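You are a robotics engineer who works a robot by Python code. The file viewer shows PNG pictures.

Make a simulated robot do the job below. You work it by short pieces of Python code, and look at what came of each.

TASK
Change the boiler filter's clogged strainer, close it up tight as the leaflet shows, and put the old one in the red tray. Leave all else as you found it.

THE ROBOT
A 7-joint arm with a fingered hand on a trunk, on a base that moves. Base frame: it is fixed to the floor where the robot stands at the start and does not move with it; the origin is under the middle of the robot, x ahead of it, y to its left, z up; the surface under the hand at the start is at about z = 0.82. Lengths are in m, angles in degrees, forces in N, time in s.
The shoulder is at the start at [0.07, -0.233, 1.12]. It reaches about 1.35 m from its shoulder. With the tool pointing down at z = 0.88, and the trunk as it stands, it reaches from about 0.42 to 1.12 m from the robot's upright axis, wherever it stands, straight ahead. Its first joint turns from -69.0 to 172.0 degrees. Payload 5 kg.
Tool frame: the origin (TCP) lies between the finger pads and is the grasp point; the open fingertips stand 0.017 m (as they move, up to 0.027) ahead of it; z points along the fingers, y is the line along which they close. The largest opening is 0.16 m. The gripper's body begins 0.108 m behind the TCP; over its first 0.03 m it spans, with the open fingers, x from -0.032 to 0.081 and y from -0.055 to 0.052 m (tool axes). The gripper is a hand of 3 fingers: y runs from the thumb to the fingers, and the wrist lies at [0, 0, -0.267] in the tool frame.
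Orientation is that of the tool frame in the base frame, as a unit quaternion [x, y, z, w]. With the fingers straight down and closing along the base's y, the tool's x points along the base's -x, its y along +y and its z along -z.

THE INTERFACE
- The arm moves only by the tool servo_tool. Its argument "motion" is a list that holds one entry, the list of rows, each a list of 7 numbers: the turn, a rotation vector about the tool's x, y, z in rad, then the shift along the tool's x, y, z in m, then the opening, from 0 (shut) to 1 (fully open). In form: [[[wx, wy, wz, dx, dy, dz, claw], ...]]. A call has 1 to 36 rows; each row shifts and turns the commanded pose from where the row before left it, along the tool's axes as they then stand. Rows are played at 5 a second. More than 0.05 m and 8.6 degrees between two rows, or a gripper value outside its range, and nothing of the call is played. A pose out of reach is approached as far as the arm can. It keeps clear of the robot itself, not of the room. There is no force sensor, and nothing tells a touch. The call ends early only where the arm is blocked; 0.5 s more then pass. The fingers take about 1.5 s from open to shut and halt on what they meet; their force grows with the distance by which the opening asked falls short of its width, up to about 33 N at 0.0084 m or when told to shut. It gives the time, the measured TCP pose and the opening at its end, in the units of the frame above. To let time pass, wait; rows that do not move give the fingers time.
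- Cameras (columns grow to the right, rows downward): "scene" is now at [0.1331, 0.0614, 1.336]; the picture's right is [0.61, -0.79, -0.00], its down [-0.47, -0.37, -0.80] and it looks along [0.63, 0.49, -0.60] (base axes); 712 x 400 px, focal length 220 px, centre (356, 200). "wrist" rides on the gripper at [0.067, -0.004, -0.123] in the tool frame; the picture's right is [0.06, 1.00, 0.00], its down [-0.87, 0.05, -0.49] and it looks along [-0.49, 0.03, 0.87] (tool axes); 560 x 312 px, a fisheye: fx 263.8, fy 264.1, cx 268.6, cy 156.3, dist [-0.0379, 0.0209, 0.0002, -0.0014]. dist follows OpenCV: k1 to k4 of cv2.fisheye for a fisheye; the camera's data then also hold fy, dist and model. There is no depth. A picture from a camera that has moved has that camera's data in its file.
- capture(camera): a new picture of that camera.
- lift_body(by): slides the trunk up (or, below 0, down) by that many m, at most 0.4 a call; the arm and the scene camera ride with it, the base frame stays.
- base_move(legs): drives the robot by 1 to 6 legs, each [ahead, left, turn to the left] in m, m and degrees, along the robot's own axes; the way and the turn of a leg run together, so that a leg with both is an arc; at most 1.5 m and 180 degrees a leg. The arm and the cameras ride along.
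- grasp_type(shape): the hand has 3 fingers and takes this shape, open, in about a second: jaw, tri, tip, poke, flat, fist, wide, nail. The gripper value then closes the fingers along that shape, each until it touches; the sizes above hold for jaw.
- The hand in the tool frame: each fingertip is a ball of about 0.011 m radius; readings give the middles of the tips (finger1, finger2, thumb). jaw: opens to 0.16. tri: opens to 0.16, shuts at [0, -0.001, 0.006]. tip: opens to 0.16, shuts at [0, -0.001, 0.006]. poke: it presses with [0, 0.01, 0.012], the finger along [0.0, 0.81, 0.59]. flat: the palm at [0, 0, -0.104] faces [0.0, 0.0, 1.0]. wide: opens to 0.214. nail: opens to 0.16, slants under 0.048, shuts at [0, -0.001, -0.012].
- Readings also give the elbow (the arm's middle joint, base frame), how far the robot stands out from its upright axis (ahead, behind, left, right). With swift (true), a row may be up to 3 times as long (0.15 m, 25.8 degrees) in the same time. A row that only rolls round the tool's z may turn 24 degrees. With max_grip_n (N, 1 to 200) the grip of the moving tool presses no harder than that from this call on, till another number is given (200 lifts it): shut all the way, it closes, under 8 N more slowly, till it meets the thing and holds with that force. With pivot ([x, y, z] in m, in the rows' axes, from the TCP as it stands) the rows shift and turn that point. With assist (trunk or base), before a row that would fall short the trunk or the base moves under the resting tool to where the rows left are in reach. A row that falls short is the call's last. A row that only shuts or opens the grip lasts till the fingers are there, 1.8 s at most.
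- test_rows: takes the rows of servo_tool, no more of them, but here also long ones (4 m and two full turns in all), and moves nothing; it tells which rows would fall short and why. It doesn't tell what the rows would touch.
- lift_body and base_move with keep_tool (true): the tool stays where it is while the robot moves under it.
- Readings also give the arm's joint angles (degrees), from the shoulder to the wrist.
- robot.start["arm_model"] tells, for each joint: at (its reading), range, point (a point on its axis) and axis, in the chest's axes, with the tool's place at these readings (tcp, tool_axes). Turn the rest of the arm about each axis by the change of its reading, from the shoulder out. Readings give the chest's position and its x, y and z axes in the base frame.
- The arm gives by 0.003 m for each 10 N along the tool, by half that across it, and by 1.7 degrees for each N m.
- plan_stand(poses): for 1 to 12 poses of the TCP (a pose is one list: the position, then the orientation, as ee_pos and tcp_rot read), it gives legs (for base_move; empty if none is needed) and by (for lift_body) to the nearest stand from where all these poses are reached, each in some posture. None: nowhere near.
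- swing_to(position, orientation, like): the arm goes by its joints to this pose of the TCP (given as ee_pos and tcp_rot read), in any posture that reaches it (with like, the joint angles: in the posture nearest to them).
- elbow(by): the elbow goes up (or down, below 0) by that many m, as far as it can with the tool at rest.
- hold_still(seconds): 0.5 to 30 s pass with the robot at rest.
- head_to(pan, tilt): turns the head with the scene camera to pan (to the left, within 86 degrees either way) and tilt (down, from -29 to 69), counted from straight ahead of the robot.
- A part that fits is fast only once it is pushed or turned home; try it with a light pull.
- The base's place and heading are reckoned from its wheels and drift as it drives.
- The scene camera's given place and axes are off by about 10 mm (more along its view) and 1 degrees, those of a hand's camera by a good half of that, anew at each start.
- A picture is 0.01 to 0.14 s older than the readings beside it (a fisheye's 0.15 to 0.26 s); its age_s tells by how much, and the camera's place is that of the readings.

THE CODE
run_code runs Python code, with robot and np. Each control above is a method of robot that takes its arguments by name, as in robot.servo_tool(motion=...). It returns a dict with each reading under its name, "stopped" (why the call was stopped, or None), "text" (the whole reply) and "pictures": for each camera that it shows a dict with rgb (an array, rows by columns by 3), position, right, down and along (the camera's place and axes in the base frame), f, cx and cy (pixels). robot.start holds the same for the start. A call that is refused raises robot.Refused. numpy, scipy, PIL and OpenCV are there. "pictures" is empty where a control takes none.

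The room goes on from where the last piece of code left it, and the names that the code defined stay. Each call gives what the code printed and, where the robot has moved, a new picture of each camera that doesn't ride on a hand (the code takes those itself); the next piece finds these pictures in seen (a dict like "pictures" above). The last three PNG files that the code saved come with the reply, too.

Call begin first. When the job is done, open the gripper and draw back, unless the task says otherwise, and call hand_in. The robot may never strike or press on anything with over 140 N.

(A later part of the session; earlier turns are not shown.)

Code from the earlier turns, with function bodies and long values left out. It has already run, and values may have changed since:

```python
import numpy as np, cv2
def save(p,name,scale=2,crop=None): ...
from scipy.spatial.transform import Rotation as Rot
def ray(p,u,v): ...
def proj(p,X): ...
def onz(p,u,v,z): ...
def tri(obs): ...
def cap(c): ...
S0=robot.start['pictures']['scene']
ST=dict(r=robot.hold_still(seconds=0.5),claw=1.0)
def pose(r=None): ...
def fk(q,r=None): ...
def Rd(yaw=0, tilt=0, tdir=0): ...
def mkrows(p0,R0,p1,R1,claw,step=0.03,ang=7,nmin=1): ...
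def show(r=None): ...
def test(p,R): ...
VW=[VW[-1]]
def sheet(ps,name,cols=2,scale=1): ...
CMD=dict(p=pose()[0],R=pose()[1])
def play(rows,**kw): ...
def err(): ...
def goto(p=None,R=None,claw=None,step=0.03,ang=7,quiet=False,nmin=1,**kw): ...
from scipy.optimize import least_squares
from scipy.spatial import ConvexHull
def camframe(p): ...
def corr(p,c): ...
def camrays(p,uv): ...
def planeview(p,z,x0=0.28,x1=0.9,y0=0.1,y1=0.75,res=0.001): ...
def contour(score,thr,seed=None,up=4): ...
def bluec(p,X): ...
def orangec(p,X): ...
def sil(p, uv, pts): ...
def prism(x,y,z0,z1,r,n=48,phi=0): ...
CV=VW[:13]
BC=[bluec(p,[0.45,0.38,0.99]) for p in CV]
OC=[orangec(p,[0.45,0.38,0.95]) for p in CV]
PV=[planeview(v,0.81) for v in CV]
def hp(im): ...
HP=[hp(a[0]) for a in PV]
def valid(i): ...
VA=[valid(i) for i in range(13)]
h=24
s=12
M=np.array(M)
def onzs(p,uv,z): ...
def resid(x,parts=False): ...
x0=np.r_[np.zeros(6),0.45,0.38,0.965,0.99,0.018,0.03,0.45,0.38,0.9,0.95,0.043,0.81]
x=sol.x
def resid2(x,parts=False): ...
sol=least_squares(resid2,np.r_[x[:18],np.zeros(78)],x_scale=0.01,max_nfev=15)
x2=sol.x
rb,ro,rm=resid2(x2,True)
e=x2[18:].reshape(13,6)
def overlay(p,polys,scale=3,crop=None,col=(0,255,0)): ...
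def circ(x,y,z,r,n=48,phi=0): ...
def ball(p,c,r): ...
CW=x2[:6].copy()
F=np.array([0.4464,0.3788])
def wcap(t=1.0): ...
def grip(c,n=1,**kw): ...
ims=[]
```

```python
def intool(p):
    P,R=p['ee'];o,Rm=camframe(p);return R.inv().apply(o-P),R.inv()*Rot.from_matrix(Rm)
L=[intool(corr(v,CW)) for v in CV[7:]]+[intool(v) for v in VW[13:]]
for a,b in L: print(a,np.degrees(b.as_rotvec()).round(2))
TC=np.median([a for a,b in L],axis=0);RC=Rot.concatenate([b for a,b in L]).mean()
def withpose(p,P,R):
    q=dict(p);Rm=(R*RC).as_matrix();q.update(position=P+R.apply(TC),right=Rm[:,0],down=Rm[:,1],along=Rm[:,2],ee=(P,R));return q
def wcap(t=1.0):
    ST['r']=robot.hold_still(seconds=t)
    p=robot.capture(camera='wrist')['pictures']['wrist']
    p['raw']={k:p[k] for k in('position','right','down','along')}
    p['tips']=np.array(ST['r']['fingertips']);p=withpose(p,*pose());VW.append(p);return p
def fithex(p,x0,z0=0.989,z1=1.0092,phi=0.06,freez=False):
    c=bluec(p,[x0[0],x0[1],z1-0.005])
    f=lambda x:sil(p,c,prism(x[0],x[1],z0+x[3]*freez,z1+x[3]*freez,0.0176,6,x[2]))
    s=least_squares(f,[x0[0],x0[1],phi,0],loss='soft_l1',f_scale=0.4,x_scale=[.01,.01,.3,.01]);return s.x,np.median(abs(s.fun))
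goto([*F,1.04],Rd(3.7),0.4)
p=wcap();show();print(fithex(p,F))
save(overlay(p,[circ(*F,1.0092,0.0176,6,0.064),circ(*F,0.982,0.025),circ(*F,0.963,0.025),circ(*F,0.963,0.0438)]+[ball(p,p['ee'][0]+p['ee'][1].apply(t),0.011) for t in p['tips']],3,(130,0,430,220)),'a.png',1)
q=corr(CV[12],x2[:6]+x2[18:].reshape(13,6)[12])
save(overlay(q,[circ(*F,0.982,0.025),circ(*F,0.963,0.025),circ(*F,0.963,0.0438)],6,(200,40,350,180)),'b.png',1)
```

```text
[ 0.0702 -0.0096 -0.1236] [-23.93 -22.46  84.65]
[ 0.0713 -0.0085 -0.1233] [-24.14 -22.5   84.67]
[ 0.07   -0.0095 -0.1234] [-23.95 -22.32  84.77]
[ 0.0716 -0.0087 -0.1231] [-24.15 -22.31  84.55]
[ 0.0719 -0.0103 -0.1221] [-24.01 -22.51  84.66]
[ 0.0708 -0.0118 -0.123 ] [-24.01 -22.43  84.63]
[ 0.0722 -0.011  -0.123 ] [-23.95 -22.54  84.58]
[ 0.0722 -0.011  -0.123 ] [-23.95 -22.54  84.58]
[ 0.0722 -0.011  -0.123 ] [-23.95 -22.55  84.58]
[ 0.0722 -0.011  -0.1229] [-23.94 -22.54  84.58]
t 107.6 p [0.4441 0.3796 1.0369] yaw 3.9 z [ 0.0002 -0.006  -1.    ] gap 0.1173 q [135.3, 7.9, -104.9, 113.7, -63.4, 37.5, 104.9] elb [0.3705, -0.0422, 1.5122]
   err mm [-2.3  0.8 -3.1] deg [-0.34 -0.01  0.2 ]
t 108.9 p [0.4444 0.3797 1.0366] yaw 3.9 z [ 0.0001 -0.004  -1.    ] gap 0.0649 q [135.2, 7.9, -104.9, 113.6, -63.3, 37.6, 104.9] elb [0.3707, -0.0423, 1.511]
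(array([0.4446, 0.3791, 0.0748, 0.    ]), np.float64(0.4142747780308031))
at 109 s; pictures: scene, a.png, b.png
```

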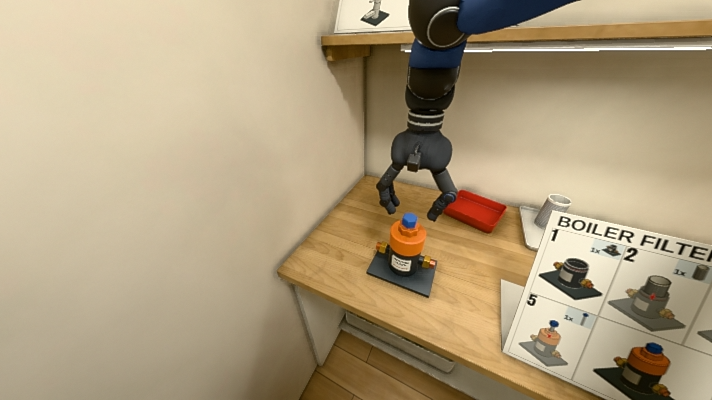

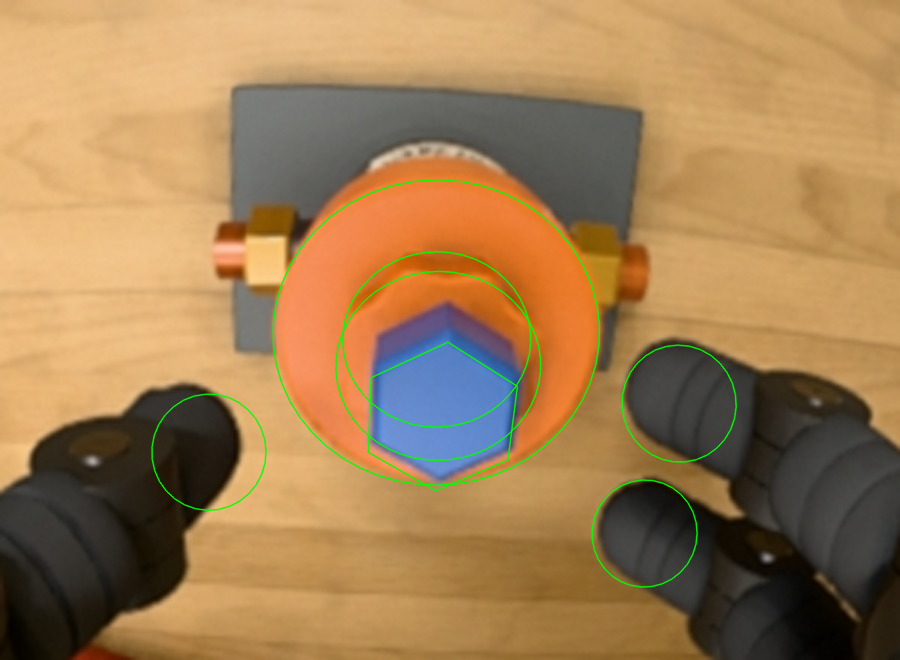

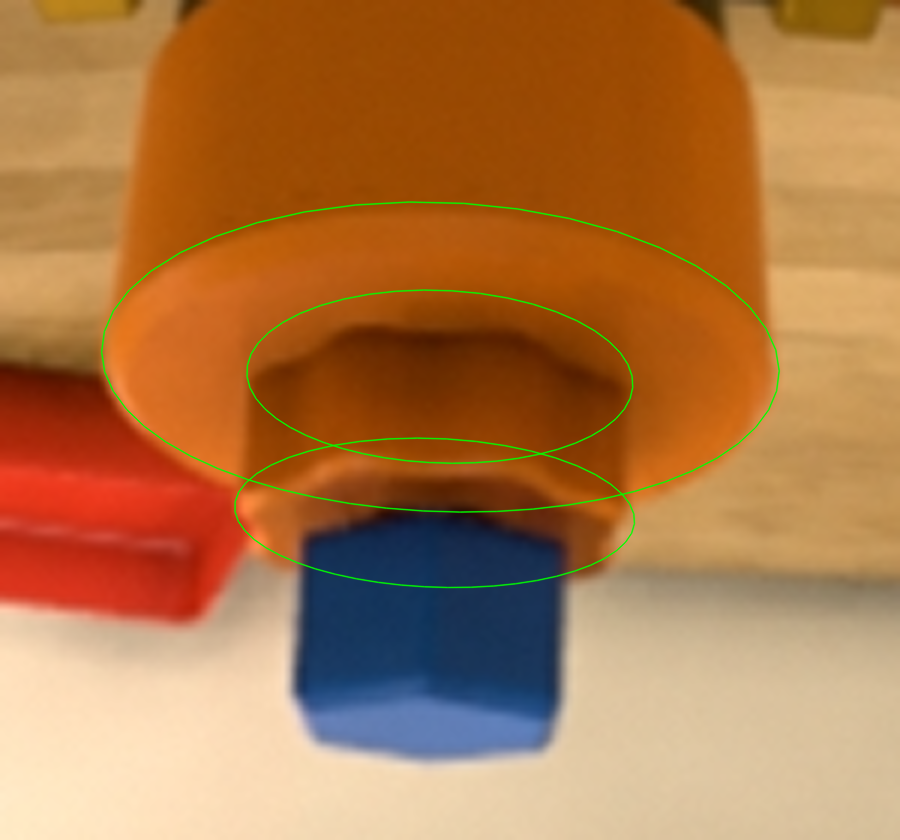

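```python
TC=np.array([0.0711,-0.0097,-0.1232])
def rel(d=(0,0,0),yaw=0,claw=None,step=0.03,ang=7,quiet=False,**kw):
    return goto(CMD['p']+np.array(d,float),Rot.from_euler('z',yaw,degrees=True)*CMD['R'],claw,step,ang,quiet,**kw)
robot.head_to(pan=20,tilt=38)
rel([0.0005,0,-0.032],step=0.012)
p0=wcap();show();print(fithex(p0,F))
r=grip(0,2,max_grip_n=12);p1=wcap();show();print(ST['r']['fingertips'])
s1=cap('scene')
rel([0,0,0.006],step=0.002);p2=wcap();show();print(ST['r']['fingertips'])
s2=cap('scene')
sheet([p['rgb'][40:240,150:410] for p in(p0,p1,p2)],'a.png',3,2)
u,v=proj(s1,[*F,0.96])[0].astype(int)
sheet([p['rgb'][v-60:v+60,u-50:u+50] for p in(s1,s2)],'b.png',2,6)
```

```text
t 111.0 p [0.4452 0.3792 1.006 ] yaw 3.9 z [-0.0018 -0.0061 -1.    ] gap 0.0636 q [132.8, 7.5, -105.5, 114.8, -62.8, 34.5, 106.0] elb [0.3863, -0.0362, 1.494]
   err mm [-1.7  0.4 -2. ] deg [-0.35  0.1   0.2 ]
t 112.0 p [0.4448 0.3789 1.0062] yaw 3.9 z [ 0.0001 -0.004  -1.    ] gap 0.0636 q [132.8, 7.5, -105.5, 114.8, -62.8, 34.4, 106.0] elb [0.3869, -0.0372, 1.4927]
(array([0.4462, 0.379 , 0.0726, 0.    ]), np.float64(0.4186594190548829))
t 115.1 p [0.4448 0.3789 1.0061] yaw 3.9 z [ 0.0001 -0.004  -1.    ] gap 0.0245 q [132.8, 7.5, -105.5, 114.8, -62.8, 34.4, 106.1] elb [0.3869, -0.0372, 1.4927]
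[[0.0162, 0.0194, 0.0064], [-0.0148, 0.023, 0.0072], [0.0009, -0.0246, 0.0053]]
t 116.4 p [0.4461 0.3794 1.0133] yaw 3.9 z [ 0.0001 -0.004  -1.    ] gap 0.0237 q [133.2, 7.7, -105.3, 114.4, -63.2, 35.1, 105.6] elb [0.3782, -0.038, 1.4971]
   err mm [-0.8  0.6 -0.7] deg [-0.23 -0.01  0.2 ]
t 117.5 p [0.4463 0.3794 1.0131] yaw 3.9 z [-0.0018 -0.0061 -1.    ] gap 0.0244 q [133.2, 7.6, -105.3, 114.4, -63.2, 35.1, 105.5] elb [0.3831, -0.0389, 1.4958]
[[0.0162, 0.0194, 0.0064], [-0.0155, 0.0231, 0.0066], [0.0007, -0.0243, 0.0041]]
at 118 s; pictures: scene, a.png, b.png
```

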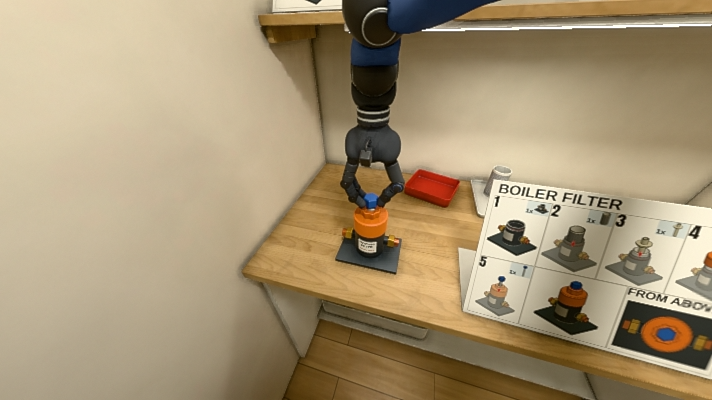

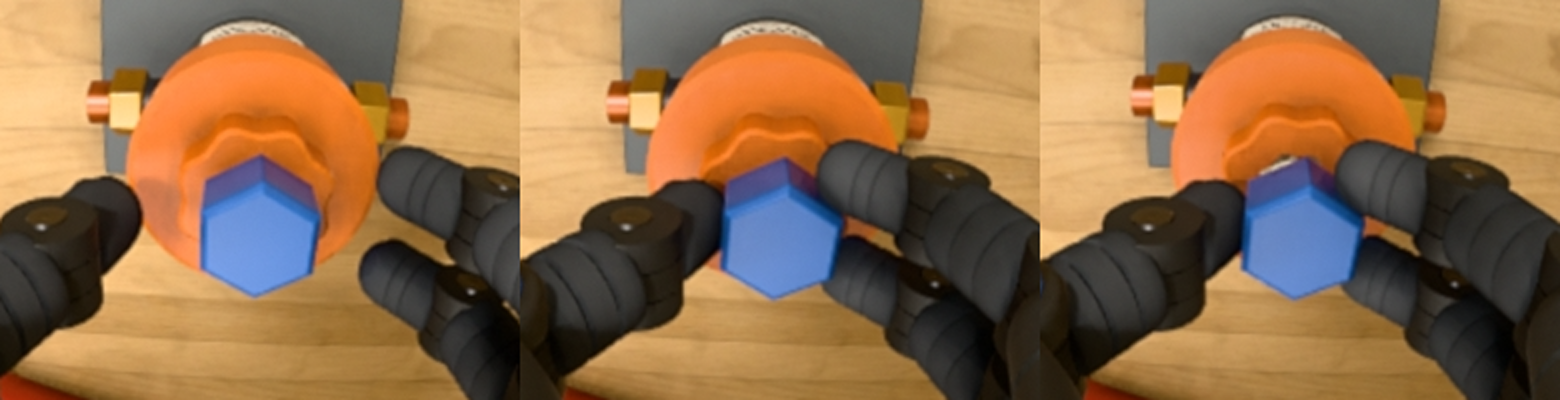

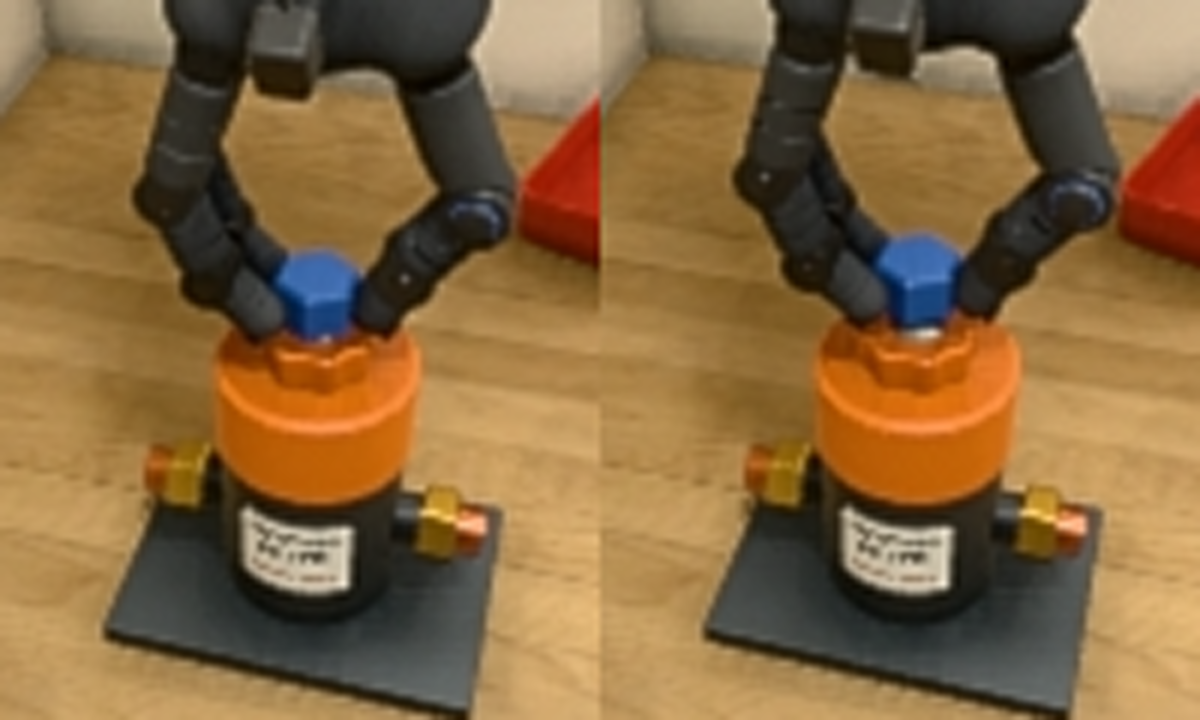

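```python
grip(0,1,max_grip_n=18)
ims=[];ws=[]
robot.head_to(pan=20,tilt=30)
for i in range(3):
    rel([0,0,0.05],step=0.008);ws.append(wcap(0.6));s=cap('scene');ims.append(s)
u,v=proj(s,[*F,1.02])[0].astype(int)
sheet([p['rgb'][v-90:v+100,u-45:u+45] for p in ims],'b.png',3,5)
sheet([p['rgb'][0:240,150:410] for p in ws],'a.png',3,2)
```

```text
t 121.0 p [0.4456 0.3791 1.0615] yaw 3.9 z [ 0.0001 -0.004  -1.    ] gap 0.0232 q [136.4, 8.3, -103.9, 112.2, -64.9, 39.7, 103.5] elb [0.3591, -0.0433, 1.5189]
   err mm [-1.3  0.3 -2.5] deg [-0.23 -0.01  0.2 ]
t 123.4 p [0.4448 0.3807 1.1132] yaw 3.9 z [ 0.0002 -0.006  -1.    ] gap 0.0232 q [140.4, 8.4, -103.7, 109.3, -66.3, 44.9, 100.6] elb [0.3301, -0.0438, 1.5431]
   err mm [-2.1  1.9 -0.8] deg [-0.34 -0.01  0.2 ]
t 125.7 p [0.4469 0.38   1.163 ] yaw 3.9 z [ 0.0002 -0.006  -1.    ] gap 0.0232 q [143.9, 8.2, -103.6, 105.8, -68.4, 49.6, 97.0] elb [0.3042, -0.0401, 1.5665]
   err mm [ 0.   1.2 -1. ] deg [-0.34 -0.01  0.2 ]
at 126 s; pictures: scene, b.png, a.png
```

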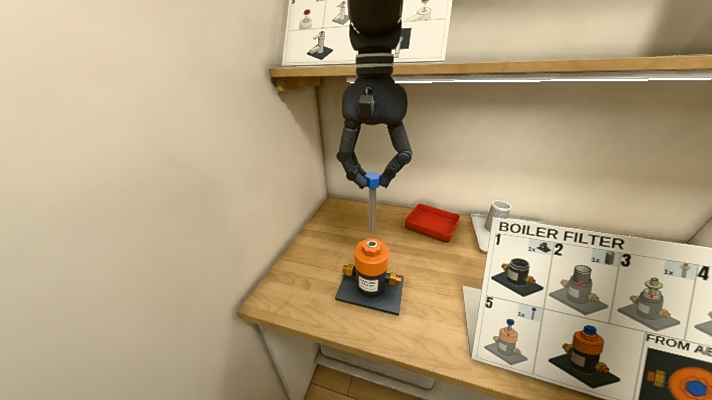

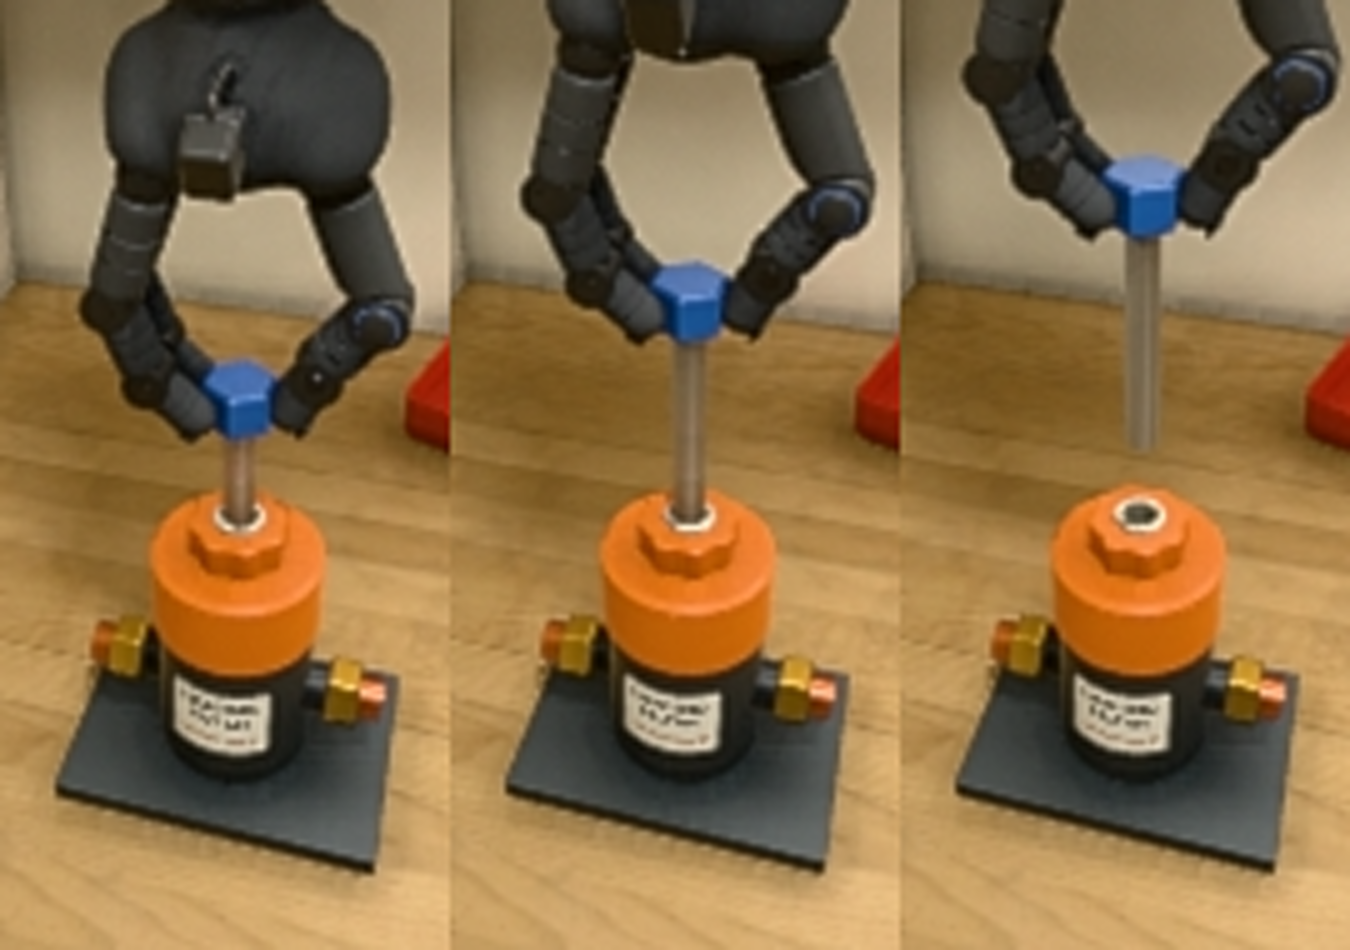

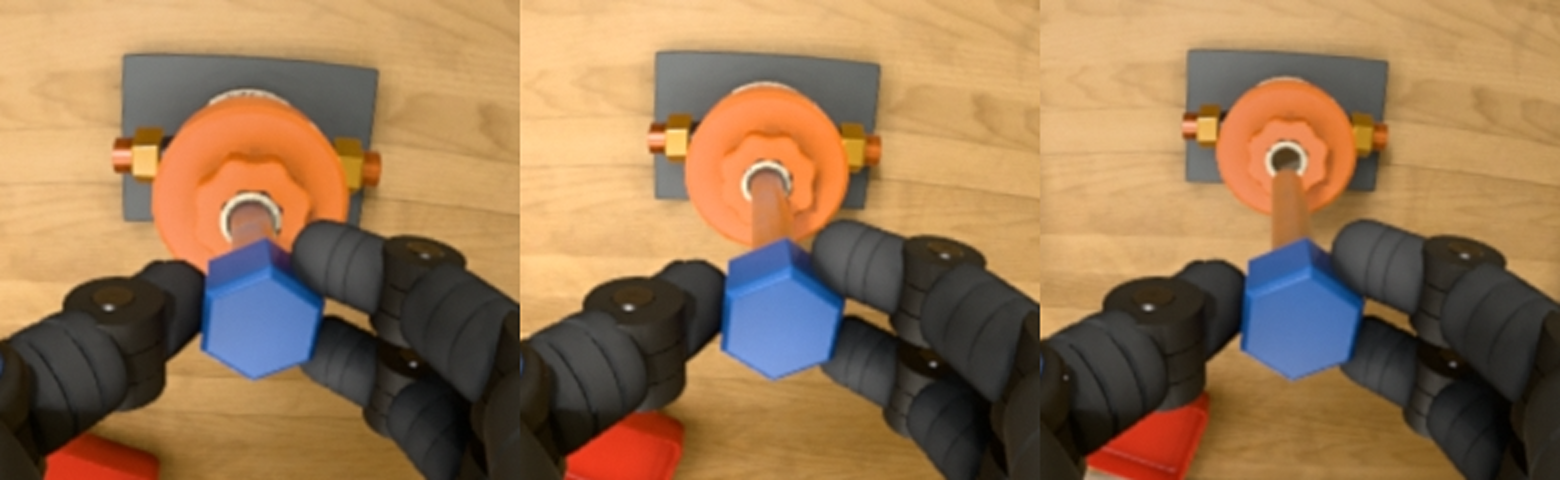

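```python
sM=s;wM=ws[2];print(u,v,wM['ee'][0])
def grid(p,crop,scale,name=None,step=10,polys=()):
    a=overlay(p,polys,scale,crop)
    for x in range((crop[0]//step+1)*step,crop[2],step):
        X=int((x-crop[0]+.5)*scale);cv2.line(a,(X,0),(X,8),(255,255,255),1);cv2.putText(a,str(x),(X-12,20),0,0.38,(255,255,255),1)
    for y in range((crop[1]//step+1)*step,crop[3],step):
        Y=int((y-crop[1]+.5)*scale);cv2.line(a,(0,Y),(8,Y),(255,255,255),1);cv2.putText(a,str(y),(10,Y+4),0,0.38,(255,255,255),1)
    if name: save(a,name,1)
    return a
P,R=wM['ee']
hx=fithex(wM,P[:2],0.989+P[2]-1.006,1.0092+P[2]-1.006,freez=True);print(hx)
grid(sM,(325,160,425,320),8,'a.png',polys=[circ(*F,0.989,0.011),circ(*F,0.9212,0.0438),circ(*hx[0][:2],1.0092+P[2]-1.006,0.0176,6,0.07)])
grid(wM,(220,30,340,200),7,'b.png',polys=[circ(*F,0.989,0.011),circ(*hx[0][:2],P[2]-0.017-0.115,0.007)])
print('shelf corner',tri([(S0,305,25),(sM,271,69)]))
grid(sM,(240,40,712,120),3,'c.png',20)
```

```text
369 231 [0.4464 0.3802 1.1619]
(array([0.423 , 0.3793, 0.3851, 0.0451]), np.float64(9.808051581625698))
shelf corner (array([0.9776, 1.0008, 1.3647]), [array([0. , 2.1]), array([-0.1, -1.9])])
at 126 s; pictures: a.png, b.png, c.png
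```

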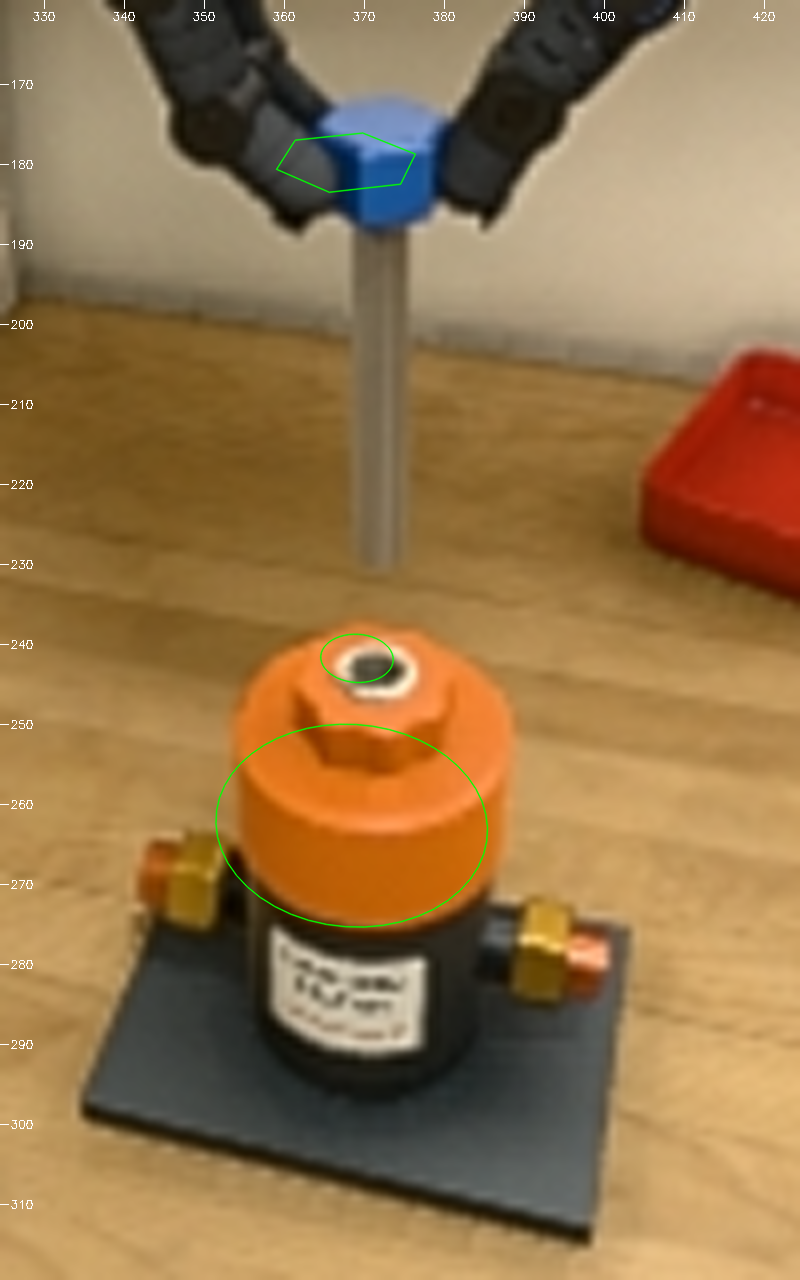

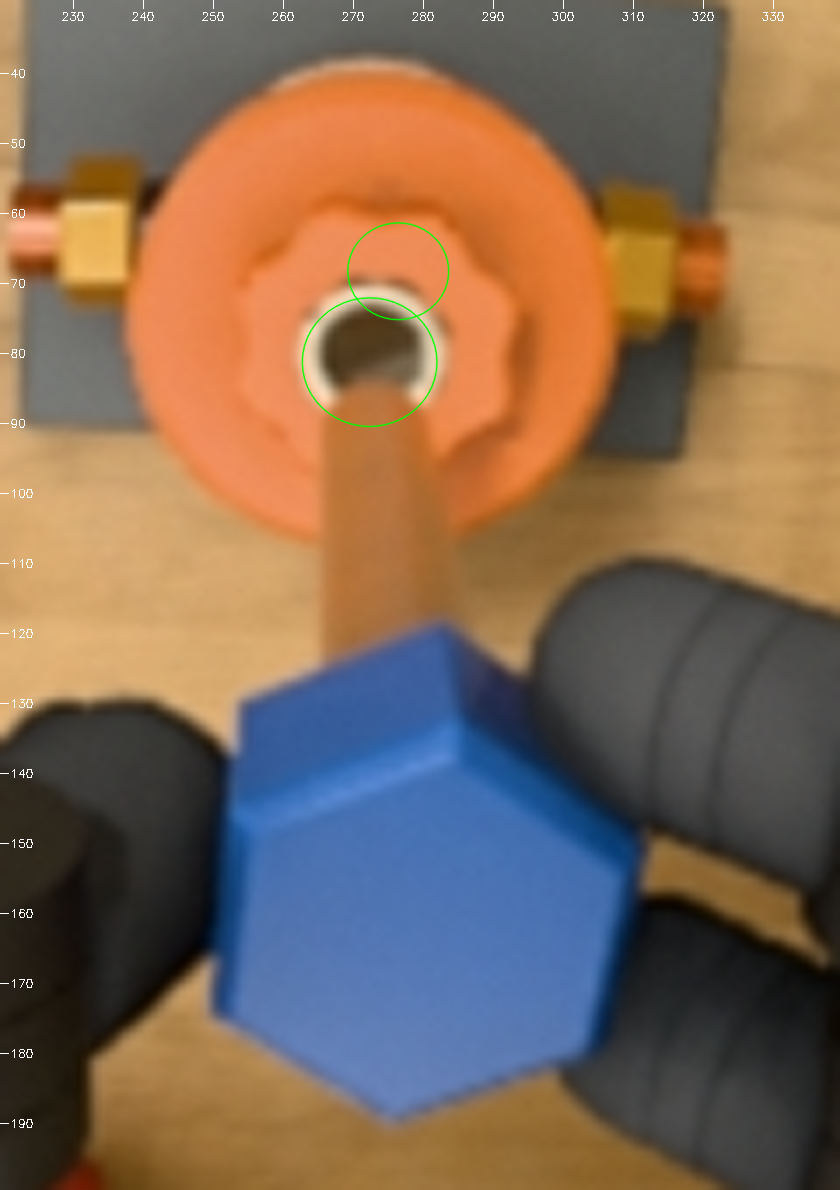

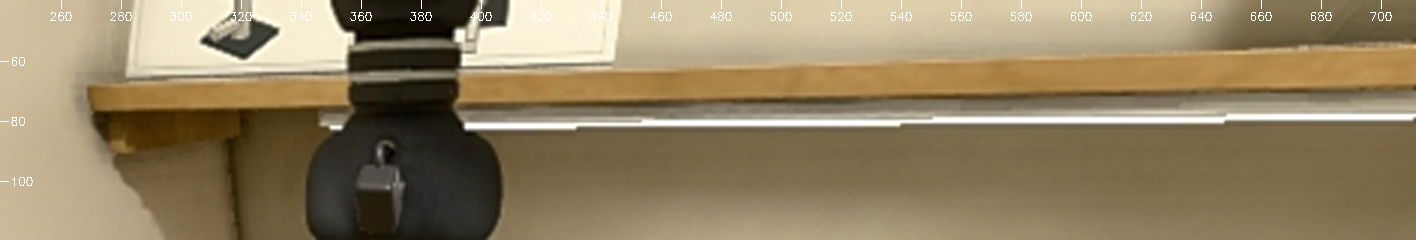

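```python
CC=[corr(p,x2[:6]+x2[18:].reshape(13,6)[i]) for i,p in enumerate(CV)]
pc=[tri([(CC[4],206.3,28.9),(CC[8],(1113-595)/3.5+190-.4,(1010-595)/3.5*0+ (0)) ])] if False else None
ZT=0.817
pFR=onz(CC[4],206,28.6,0.823);pFL=onz(CC[4],337.7,28.3,0.823);pBR=onz(CC[4],212,114,0.823);pBL=onz(CC[4],333.1,112.6,0.823)
print(pFR,pFL,pBR,pBL,(pFR+pFL+pBR+pBL)/4)
tFL=onz(CC[1],486,30,ZT);tBL=onz(CC[3],520,141,ZT);print(tFL,tBL,onz(CC[6],352,236,ZT),onz(CC[5],237,294,ZT))
def bluec(p,X,thr=-0.12):
    a=p['rgb'].astype(float);sc=(a[...,2]-a[...,0])/(a[...,2]+a[...,0]+10)
    return contour(sc,thr,proj(p,X)[0])[::12]
def fithex(p,x0,z0=0.989,z1=1.0092,phi=0.06,freez=False,thr=-0.12):
    c=bluec(p,[x0[0],x0[1],z1-0.005],thr)
    f=lambda x:sil(p,c,prism(x[0],x[1],z0+x[3]*freez,z1+x[3]*freez,0.0176,6,x[2]))
    s=least_squares(f,[x0[0],x0[1],phi,0],loss='soft_l1',f_scale=0.4,x_scale=[.01,.01,.3,.01]);return s.x,np.median(abs(s.fun))
hx=fithex(wM,P[:2],0.989+P[2]-1.006,1.0092+P[2]-1.006,0.2,thr=0.1);print(hx)
obs=[([*F,0.988],(371.5,243)),([*hx[0][:2],1.0092+P[2]-1.006],(372.3,174.8)),(pFL,(335,297.3)),(pFR,(398.3,313)),(pBR,(403,275.8)),(tFL,(236.5,312.5)),(tBL,(327,196.5))]
f=lambda c:np.r_[np.concatenate([proj(corr(sM,c),X)[0]-uv for X,uv in obs]),c[:3]/0.017*0.5,c[3:]/0.01*0.5]
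so=least_squares(f,np.zeros(6),x_scale=0.01);CS=so.x;print(np.degrees(CS[:3]),CS[3:],so.fun.round(1))
def scap(): return corr(cap('scene'),CS)
sMc=corr(sM,CS)
print('rod tip',tri([(sMc,372.1,229.2),(wM,272.6,90.3)]))
for uv in[(269.5,68.5),(270,76.5)]:
    o,d=ray(sMc,*uv);n=np.cross(tBL-tFL,[0,0,1]);print('shelf at wall',o+d*((tFL-o)@n)/(d@n))
```

```text
[0.3911 0.2893 0.823 ] [0.3812 0.4614 0.823 ] [0.5135 0.296  0.823 ] [0.5021 0.4698 0.823 ] [0.447  0.3791 0.823 ]
[0.2644 0.695  0.817 ] [0.8958 0.7374 0.817 ] [0.2675 0.6925 0.817 ] [0.8833 0.7315 0.817 ]
(array([ 0.4482,  0.3808, -0.028 ,  0.    ]), np.float64(0.8747500941490205))
[0.0959 0.0003 1.4205] [-0.0041 -0.0017 -0.0098] [ 0.1 -1.  -0.5  1.2  0.1  0.3  0.7  0.2  0.8 -0.1 -0.8 -0.8 -0.4  0.1  0.   0.   0.7 -0.2 -0.1 -0.5]
rod tip (array([0.4466, 0.3783, 1.0277]), [array([-0.1,  0. ]), array([-0.3,  0.1])])
shelf at wall [0.6189 0.7188 1.3671]
shelf at wall [0.6142 0.7185 1.3483]
at 126 s; pictures: none, as the robot has not moved
```

```python
MP=np.array([0.52,0.59])
goto([*MP,1.162],Rd(3.7),step=0.02)
goto([*MP,0.965],step=0.02)
robot.head_to(pan=35,tilt=38)
w=wcap();s=scap();show()
def around(p,X,w,h):
    u,v=proj(p,X)[0].astype(int);H,W=p['rgb'].shape[:2]
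    u=min(max(u,w),W-w);v=min(max(v,h),H-h);return (u-w,v-h,u+w,v+h)
P=w['ee'][0]
grid(s,around(s,[*MP,0.9],35,50),10,'a.png',polys=[circ(*P[:2],ZT,0.007)])
grid(w,(220,50,340,200),7,'b.png',polys=[circ(*P[:2],ZT,0.007)])
```

```text
t 129.9 p [0.5197 0.5934 1.1582] yaw 3.8 z [-0.0018 -0.0061 -1.    ] gap 0.0233 q [137.8, -15.8, -104.2, 71.8, -79.4, 52.1, 82.7] elb [0.3299, 0.1878, 1.5065]
   err mm [-0.3  3.4 -3.8] deg [-0.35  0.1   0.08]
t 133.0 p [0.518  0.5891 0.9607] yaw 3.9 z [ 0.0021 -0.0039 -1.    ] gap 0.0235 q [126.1, -14.3, -107.7, 85.3, -65.5, 36.5, 98.4] elb [0.4084, 0.1732, 1.4267]
   err mm [-2.  -0.9 -4.3] deg [-0.23 -0.12  0.2 ]
t 135.2 p [0.5181 0.589  0.961 ] yaw 3.9 z [ 0.0021 -0.0039 -1.    ] gap 0.0235 q [126.1, -14.3, -107.7, 85.3, -65.5, 36.5, 98.4] elb [0.4068, 0.1733, 1.4256]
at 135 s; pictures: scene, a.png, b.png
```

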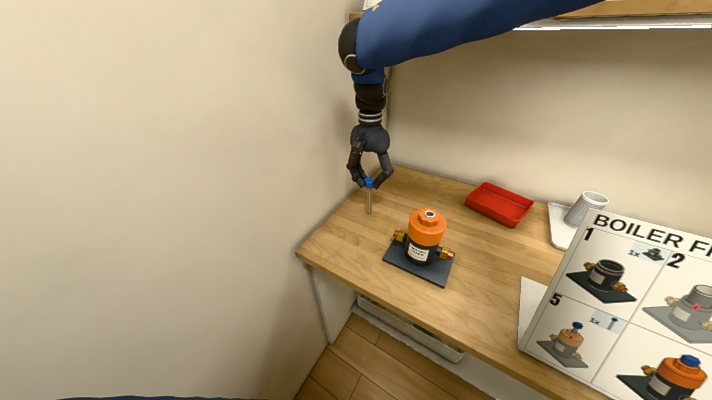

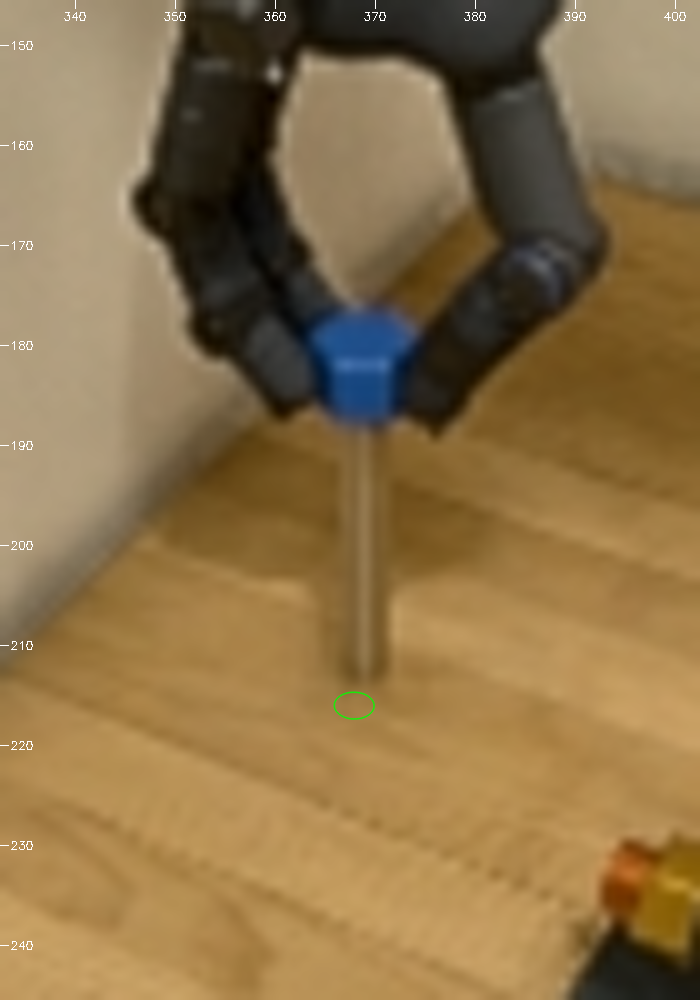

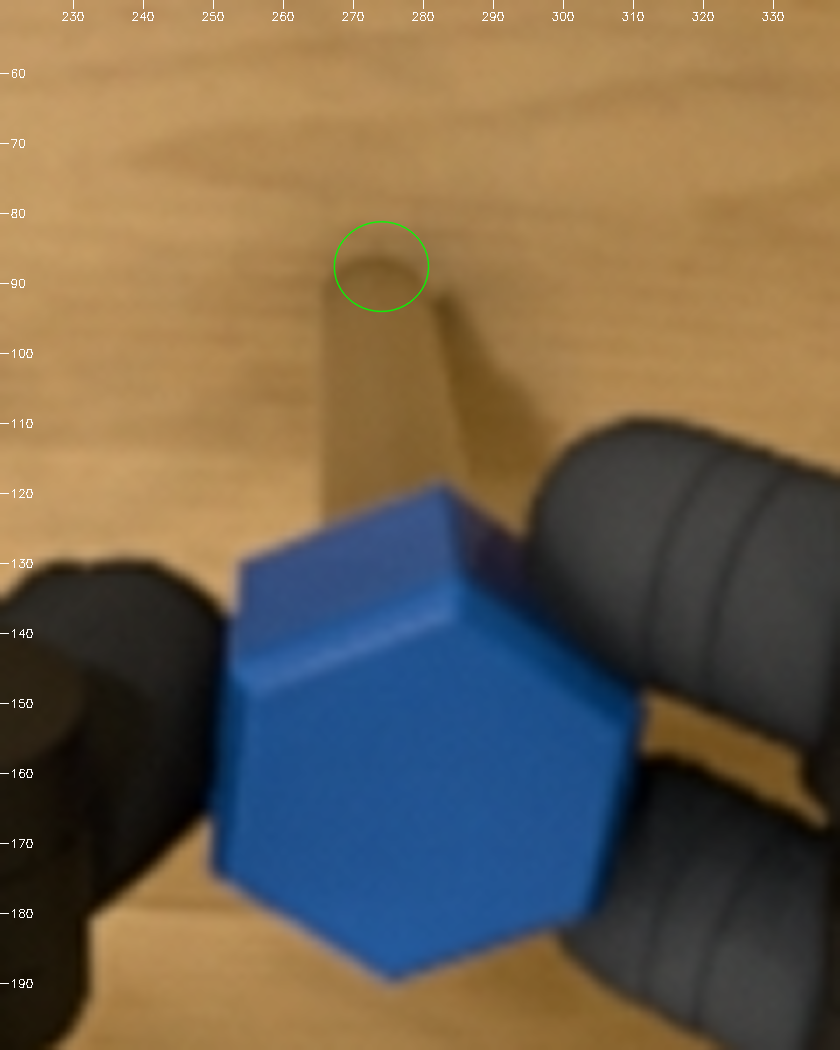

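```python
def bluestat(p,thr=0.1):
    a=p['rgb'].astype(float);sc=(a[...,2]-a[...,0])/(a[...,2]+a[...,0]+10);m=sc>thr;m[:,:200]=0;m[:,360:]=0
    ys,xs=np.nonzero(m);return round(xs.mean(),2),round(ys.mean(),2),m.sum()
grip(0,1,max_grip_n=7)
ws=[]
for dz in(0,-0.004,-0.002,-0.002,-0.002):
    rel([0,0,dz],step=0.001,quiet=True);w=wcap(0.6);ws.append(w);print(round(CMD['p'][2],4),w['ee'][0],bluestat(w),ST['r']['finger_gap'])
sheet([p['rgb'][70:200,235:325] for p in ws],'a.png',5,3.5)
```

```text
0.965 [0.5181 0.589  0.961 ] (np.float64(278.7), np.float64(155.38), np.int64(3276)) 0.0224
0.961 [0.5193 0.5904 0.9576] (np.float64(278.64), np.float64(155.38), np.int64(3270)) 0.0224
0.959 [0.5189 0.5922 0.9561] (np.float64(278.87), np.float64(155.27), np.int64(3267)) 0.0223
0.957 [0.5191 0.5921 0.9525] (np.float64(278.96), np.float64(155.23), np.int64(3263)) 0.0223
0.955 [0.5195 0.5923 0.9536] (np.float64(279.02), np.float64(155.28), np.int64(3292)) 0.0221
at 143 s; pictures: scene, a.png
```

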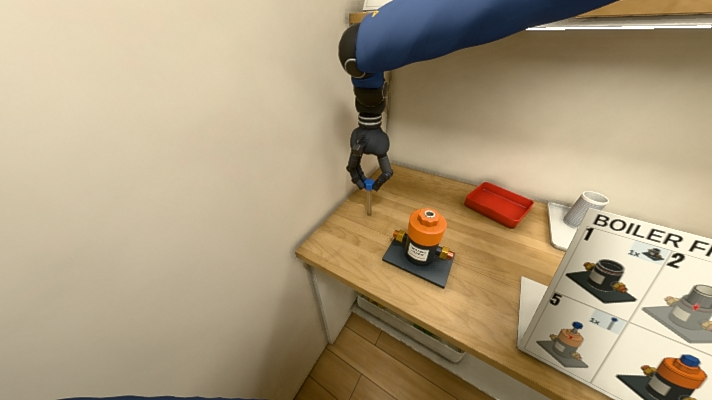

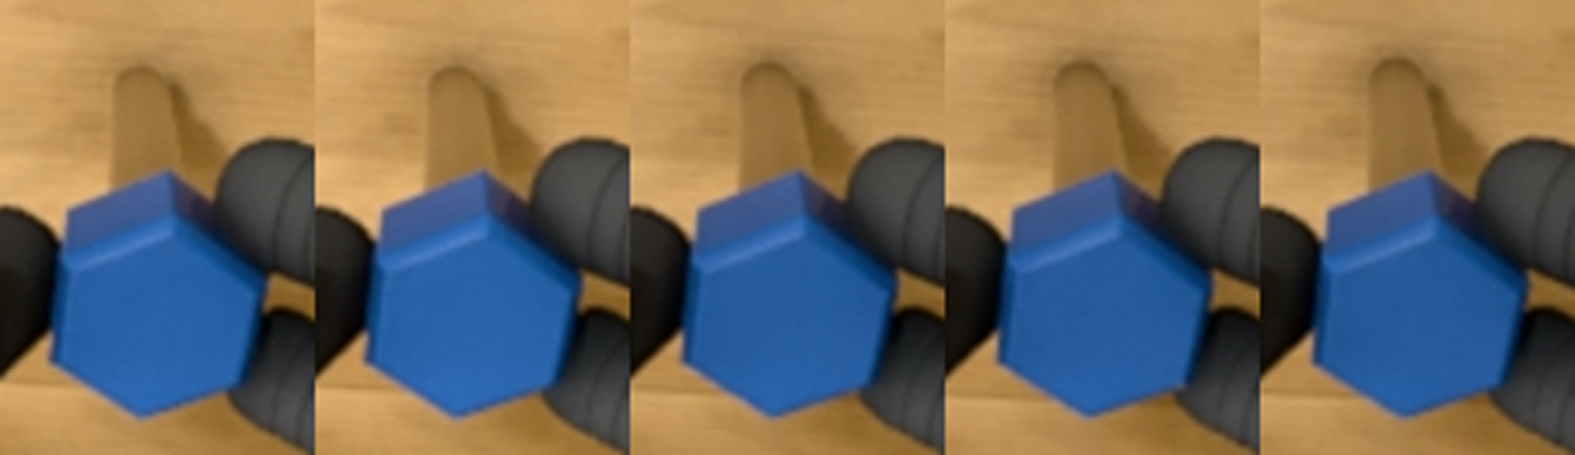

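```python
for dz in(-0.002,):
    rel([0,0,dz],step=0.001,quiet=True);w=wcap(0.6);ws.append(w);print(round(CMD['p'][2],4),w['ee'][0],w['raw']['position'],bluestat(w),ST['r']['finger_gap'])
print([w['raw']['position'] for w in ws])
sheet([p['rgb'][70:200,235:325] for p in ws[-3:]],'a.png',3,5)
s=scap();P=w['ee'][0]
grid(s,around(s,[*MP,0.9],35,50),10,'b.png',polys=[circ(*P[:2],ZT,0.007)])
```

```text
0.953 [0.5192 0.5906 0.9511] [0.4528 0.5826 1.0739] (np.float64(279.12), np.float64(156.36), np.int64(3364)) 0.0226
[array([0.4526, 0.5815, 1.0822]), array([0.4543, 0.5817, 1.0803]), array([0.4524, 0.5821, 1.0782]), array([0.4525, 0.5829, 1.0756]), array([0.454 , 0.5818, 1.076 ]), array([0.4528, 0.5826, 1.0739])]
at 144 s; pictures: scene, a.png, b.png
```

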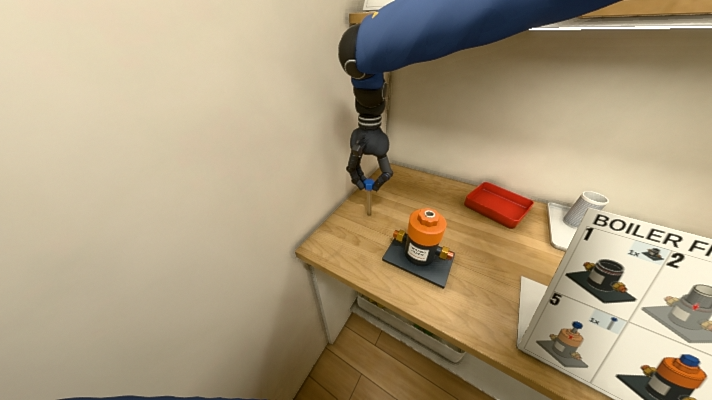

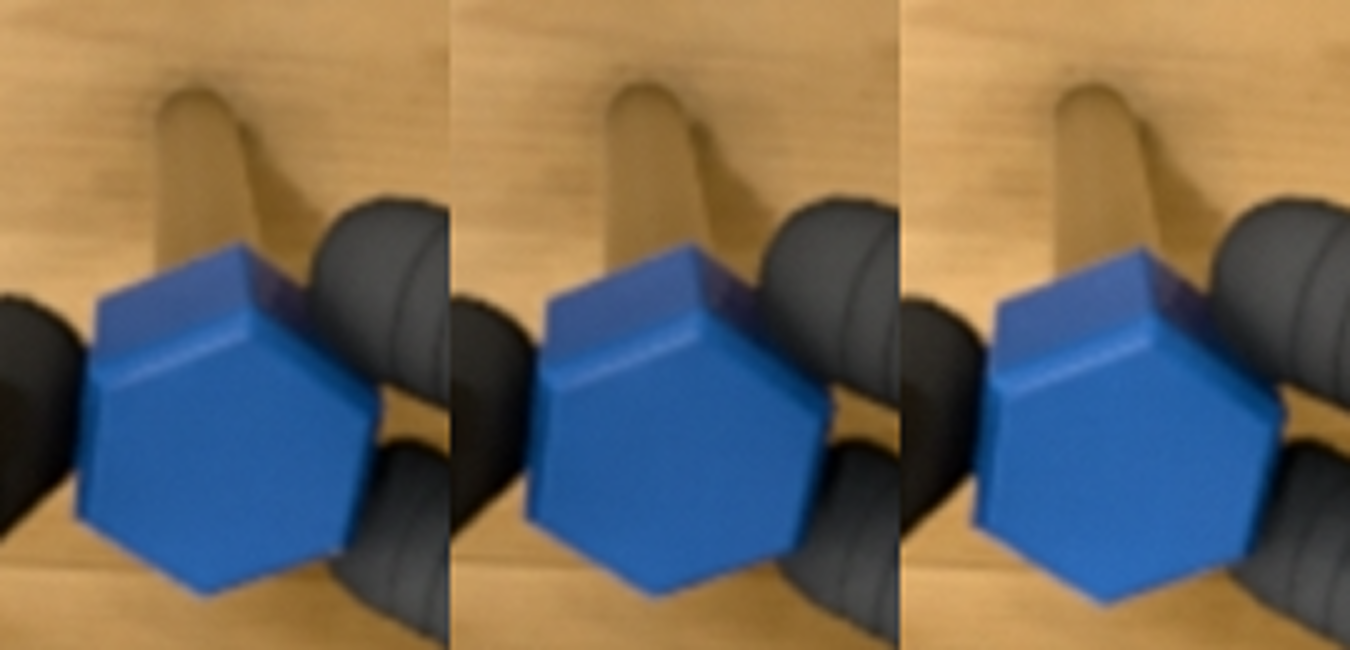

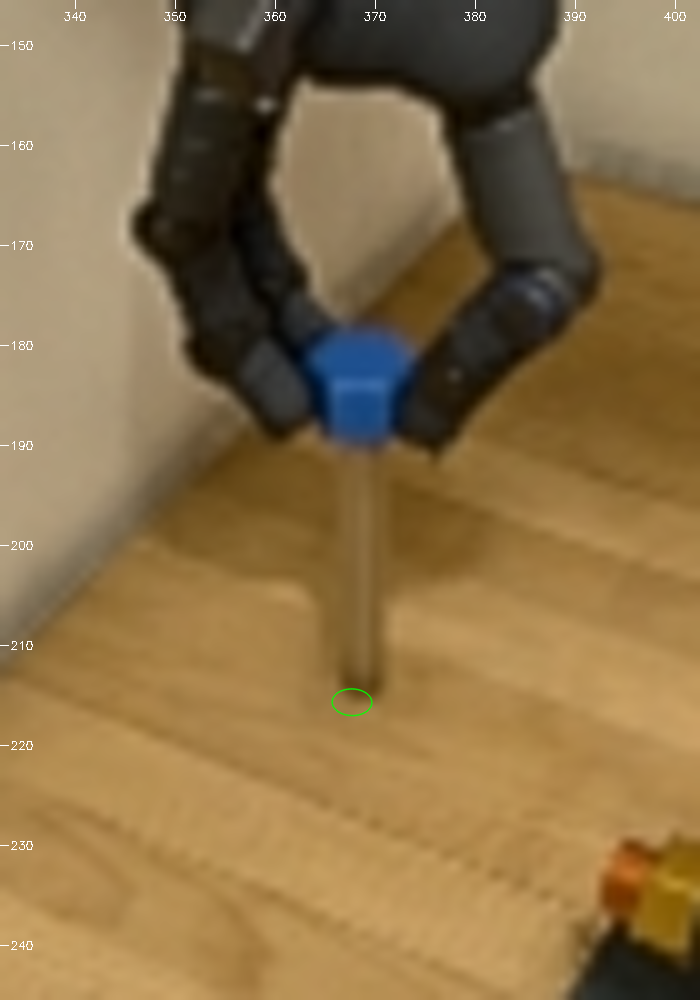

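```python
ws=[w]
play([[0,0,0,0,0,0,c] for c in(0.10,0.13,0.16,0.19,0.21)]);w=wcap(1.5);ws.append(w);print(bluestat(w),ST['r']['finger_gap'],ST['r']['fingertips'])
w=wcap(1.5);ws.append(w);print(bluestat(w))
sheet([p['rgb'][70:200,225:335] for p in ws[-3:]],'a.png',3,4.5)
```

```text
(np.float64(276.1), np.float64(161.69), np.int64(3382)) 0.0327 [[0.0153, 0.0272, 0.0079], [-0.0153, 0.027, 0.0071], [-0.0003, -0.0293, 0.0045]]
(np.float64(277.17), np.float64(161.84), np.int64(3364))
at 149 s; pictures: scene, a.png
```

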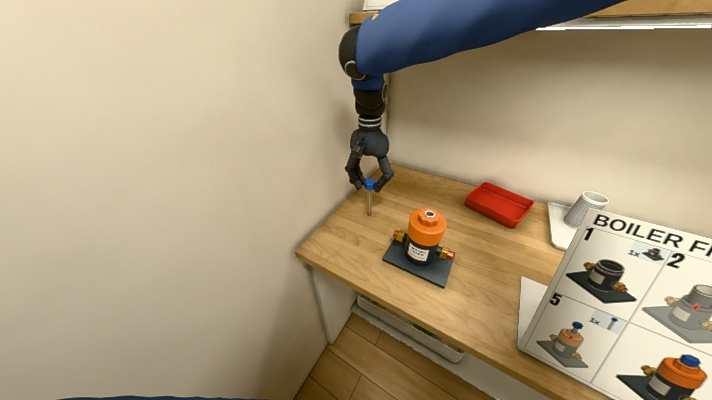

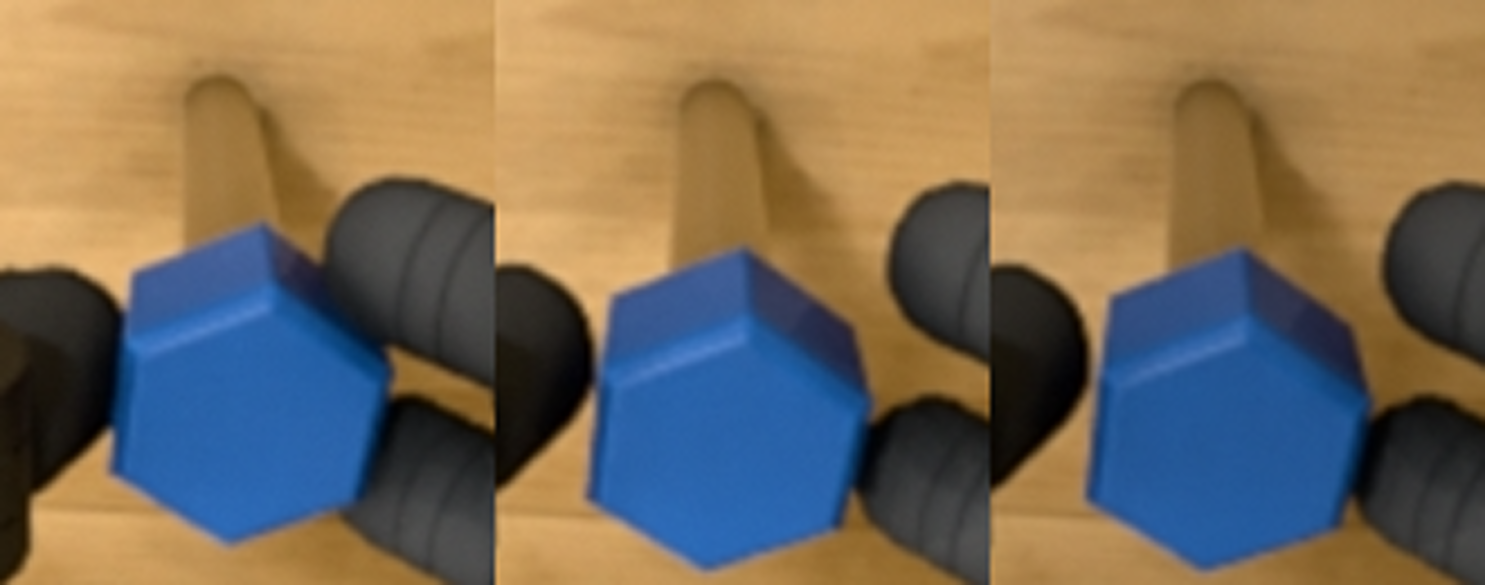

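```python
for i in range(4): w=wcap(1.1);print(bluestat(w))
ws=[w]
play([[0,0,0,0,0,0,c] for c in(0.235,0.235)])
for i in range(4): w=wcap(0.9);print('o',bluestat(w),ST['r']['finger_gap'])
ws.append(w)
sheet([p['rgb'][70:200,225:335] for p in ws[-3:]],'a.png',2,4.5)
```

```text
(np.float64(277.17), np.float64(161.84), np.int64(3365))
(np.float64(277.18), np.float64(161.87), np.int64(3365))
(np.float64(277.12), np.float64(161.85), np.int64(3364))
(np.float64(277.14), np.float64(161.85), np.int64(3366))
o (np.float64(276.62), np.float64(161.68), np.int64(3308)) 0.0361
o (np.float64(276.58), np.float64(161.67), np.int64(3312)) 0.0361
o (np.float64(276.62), np.float64(161.68), np.int64(3306)) 0.0361
o (np.float64(276.64), np.float64(161.69), np.int64(3304)) 0.0361
at 158 s; pictures: scene, a.png
```

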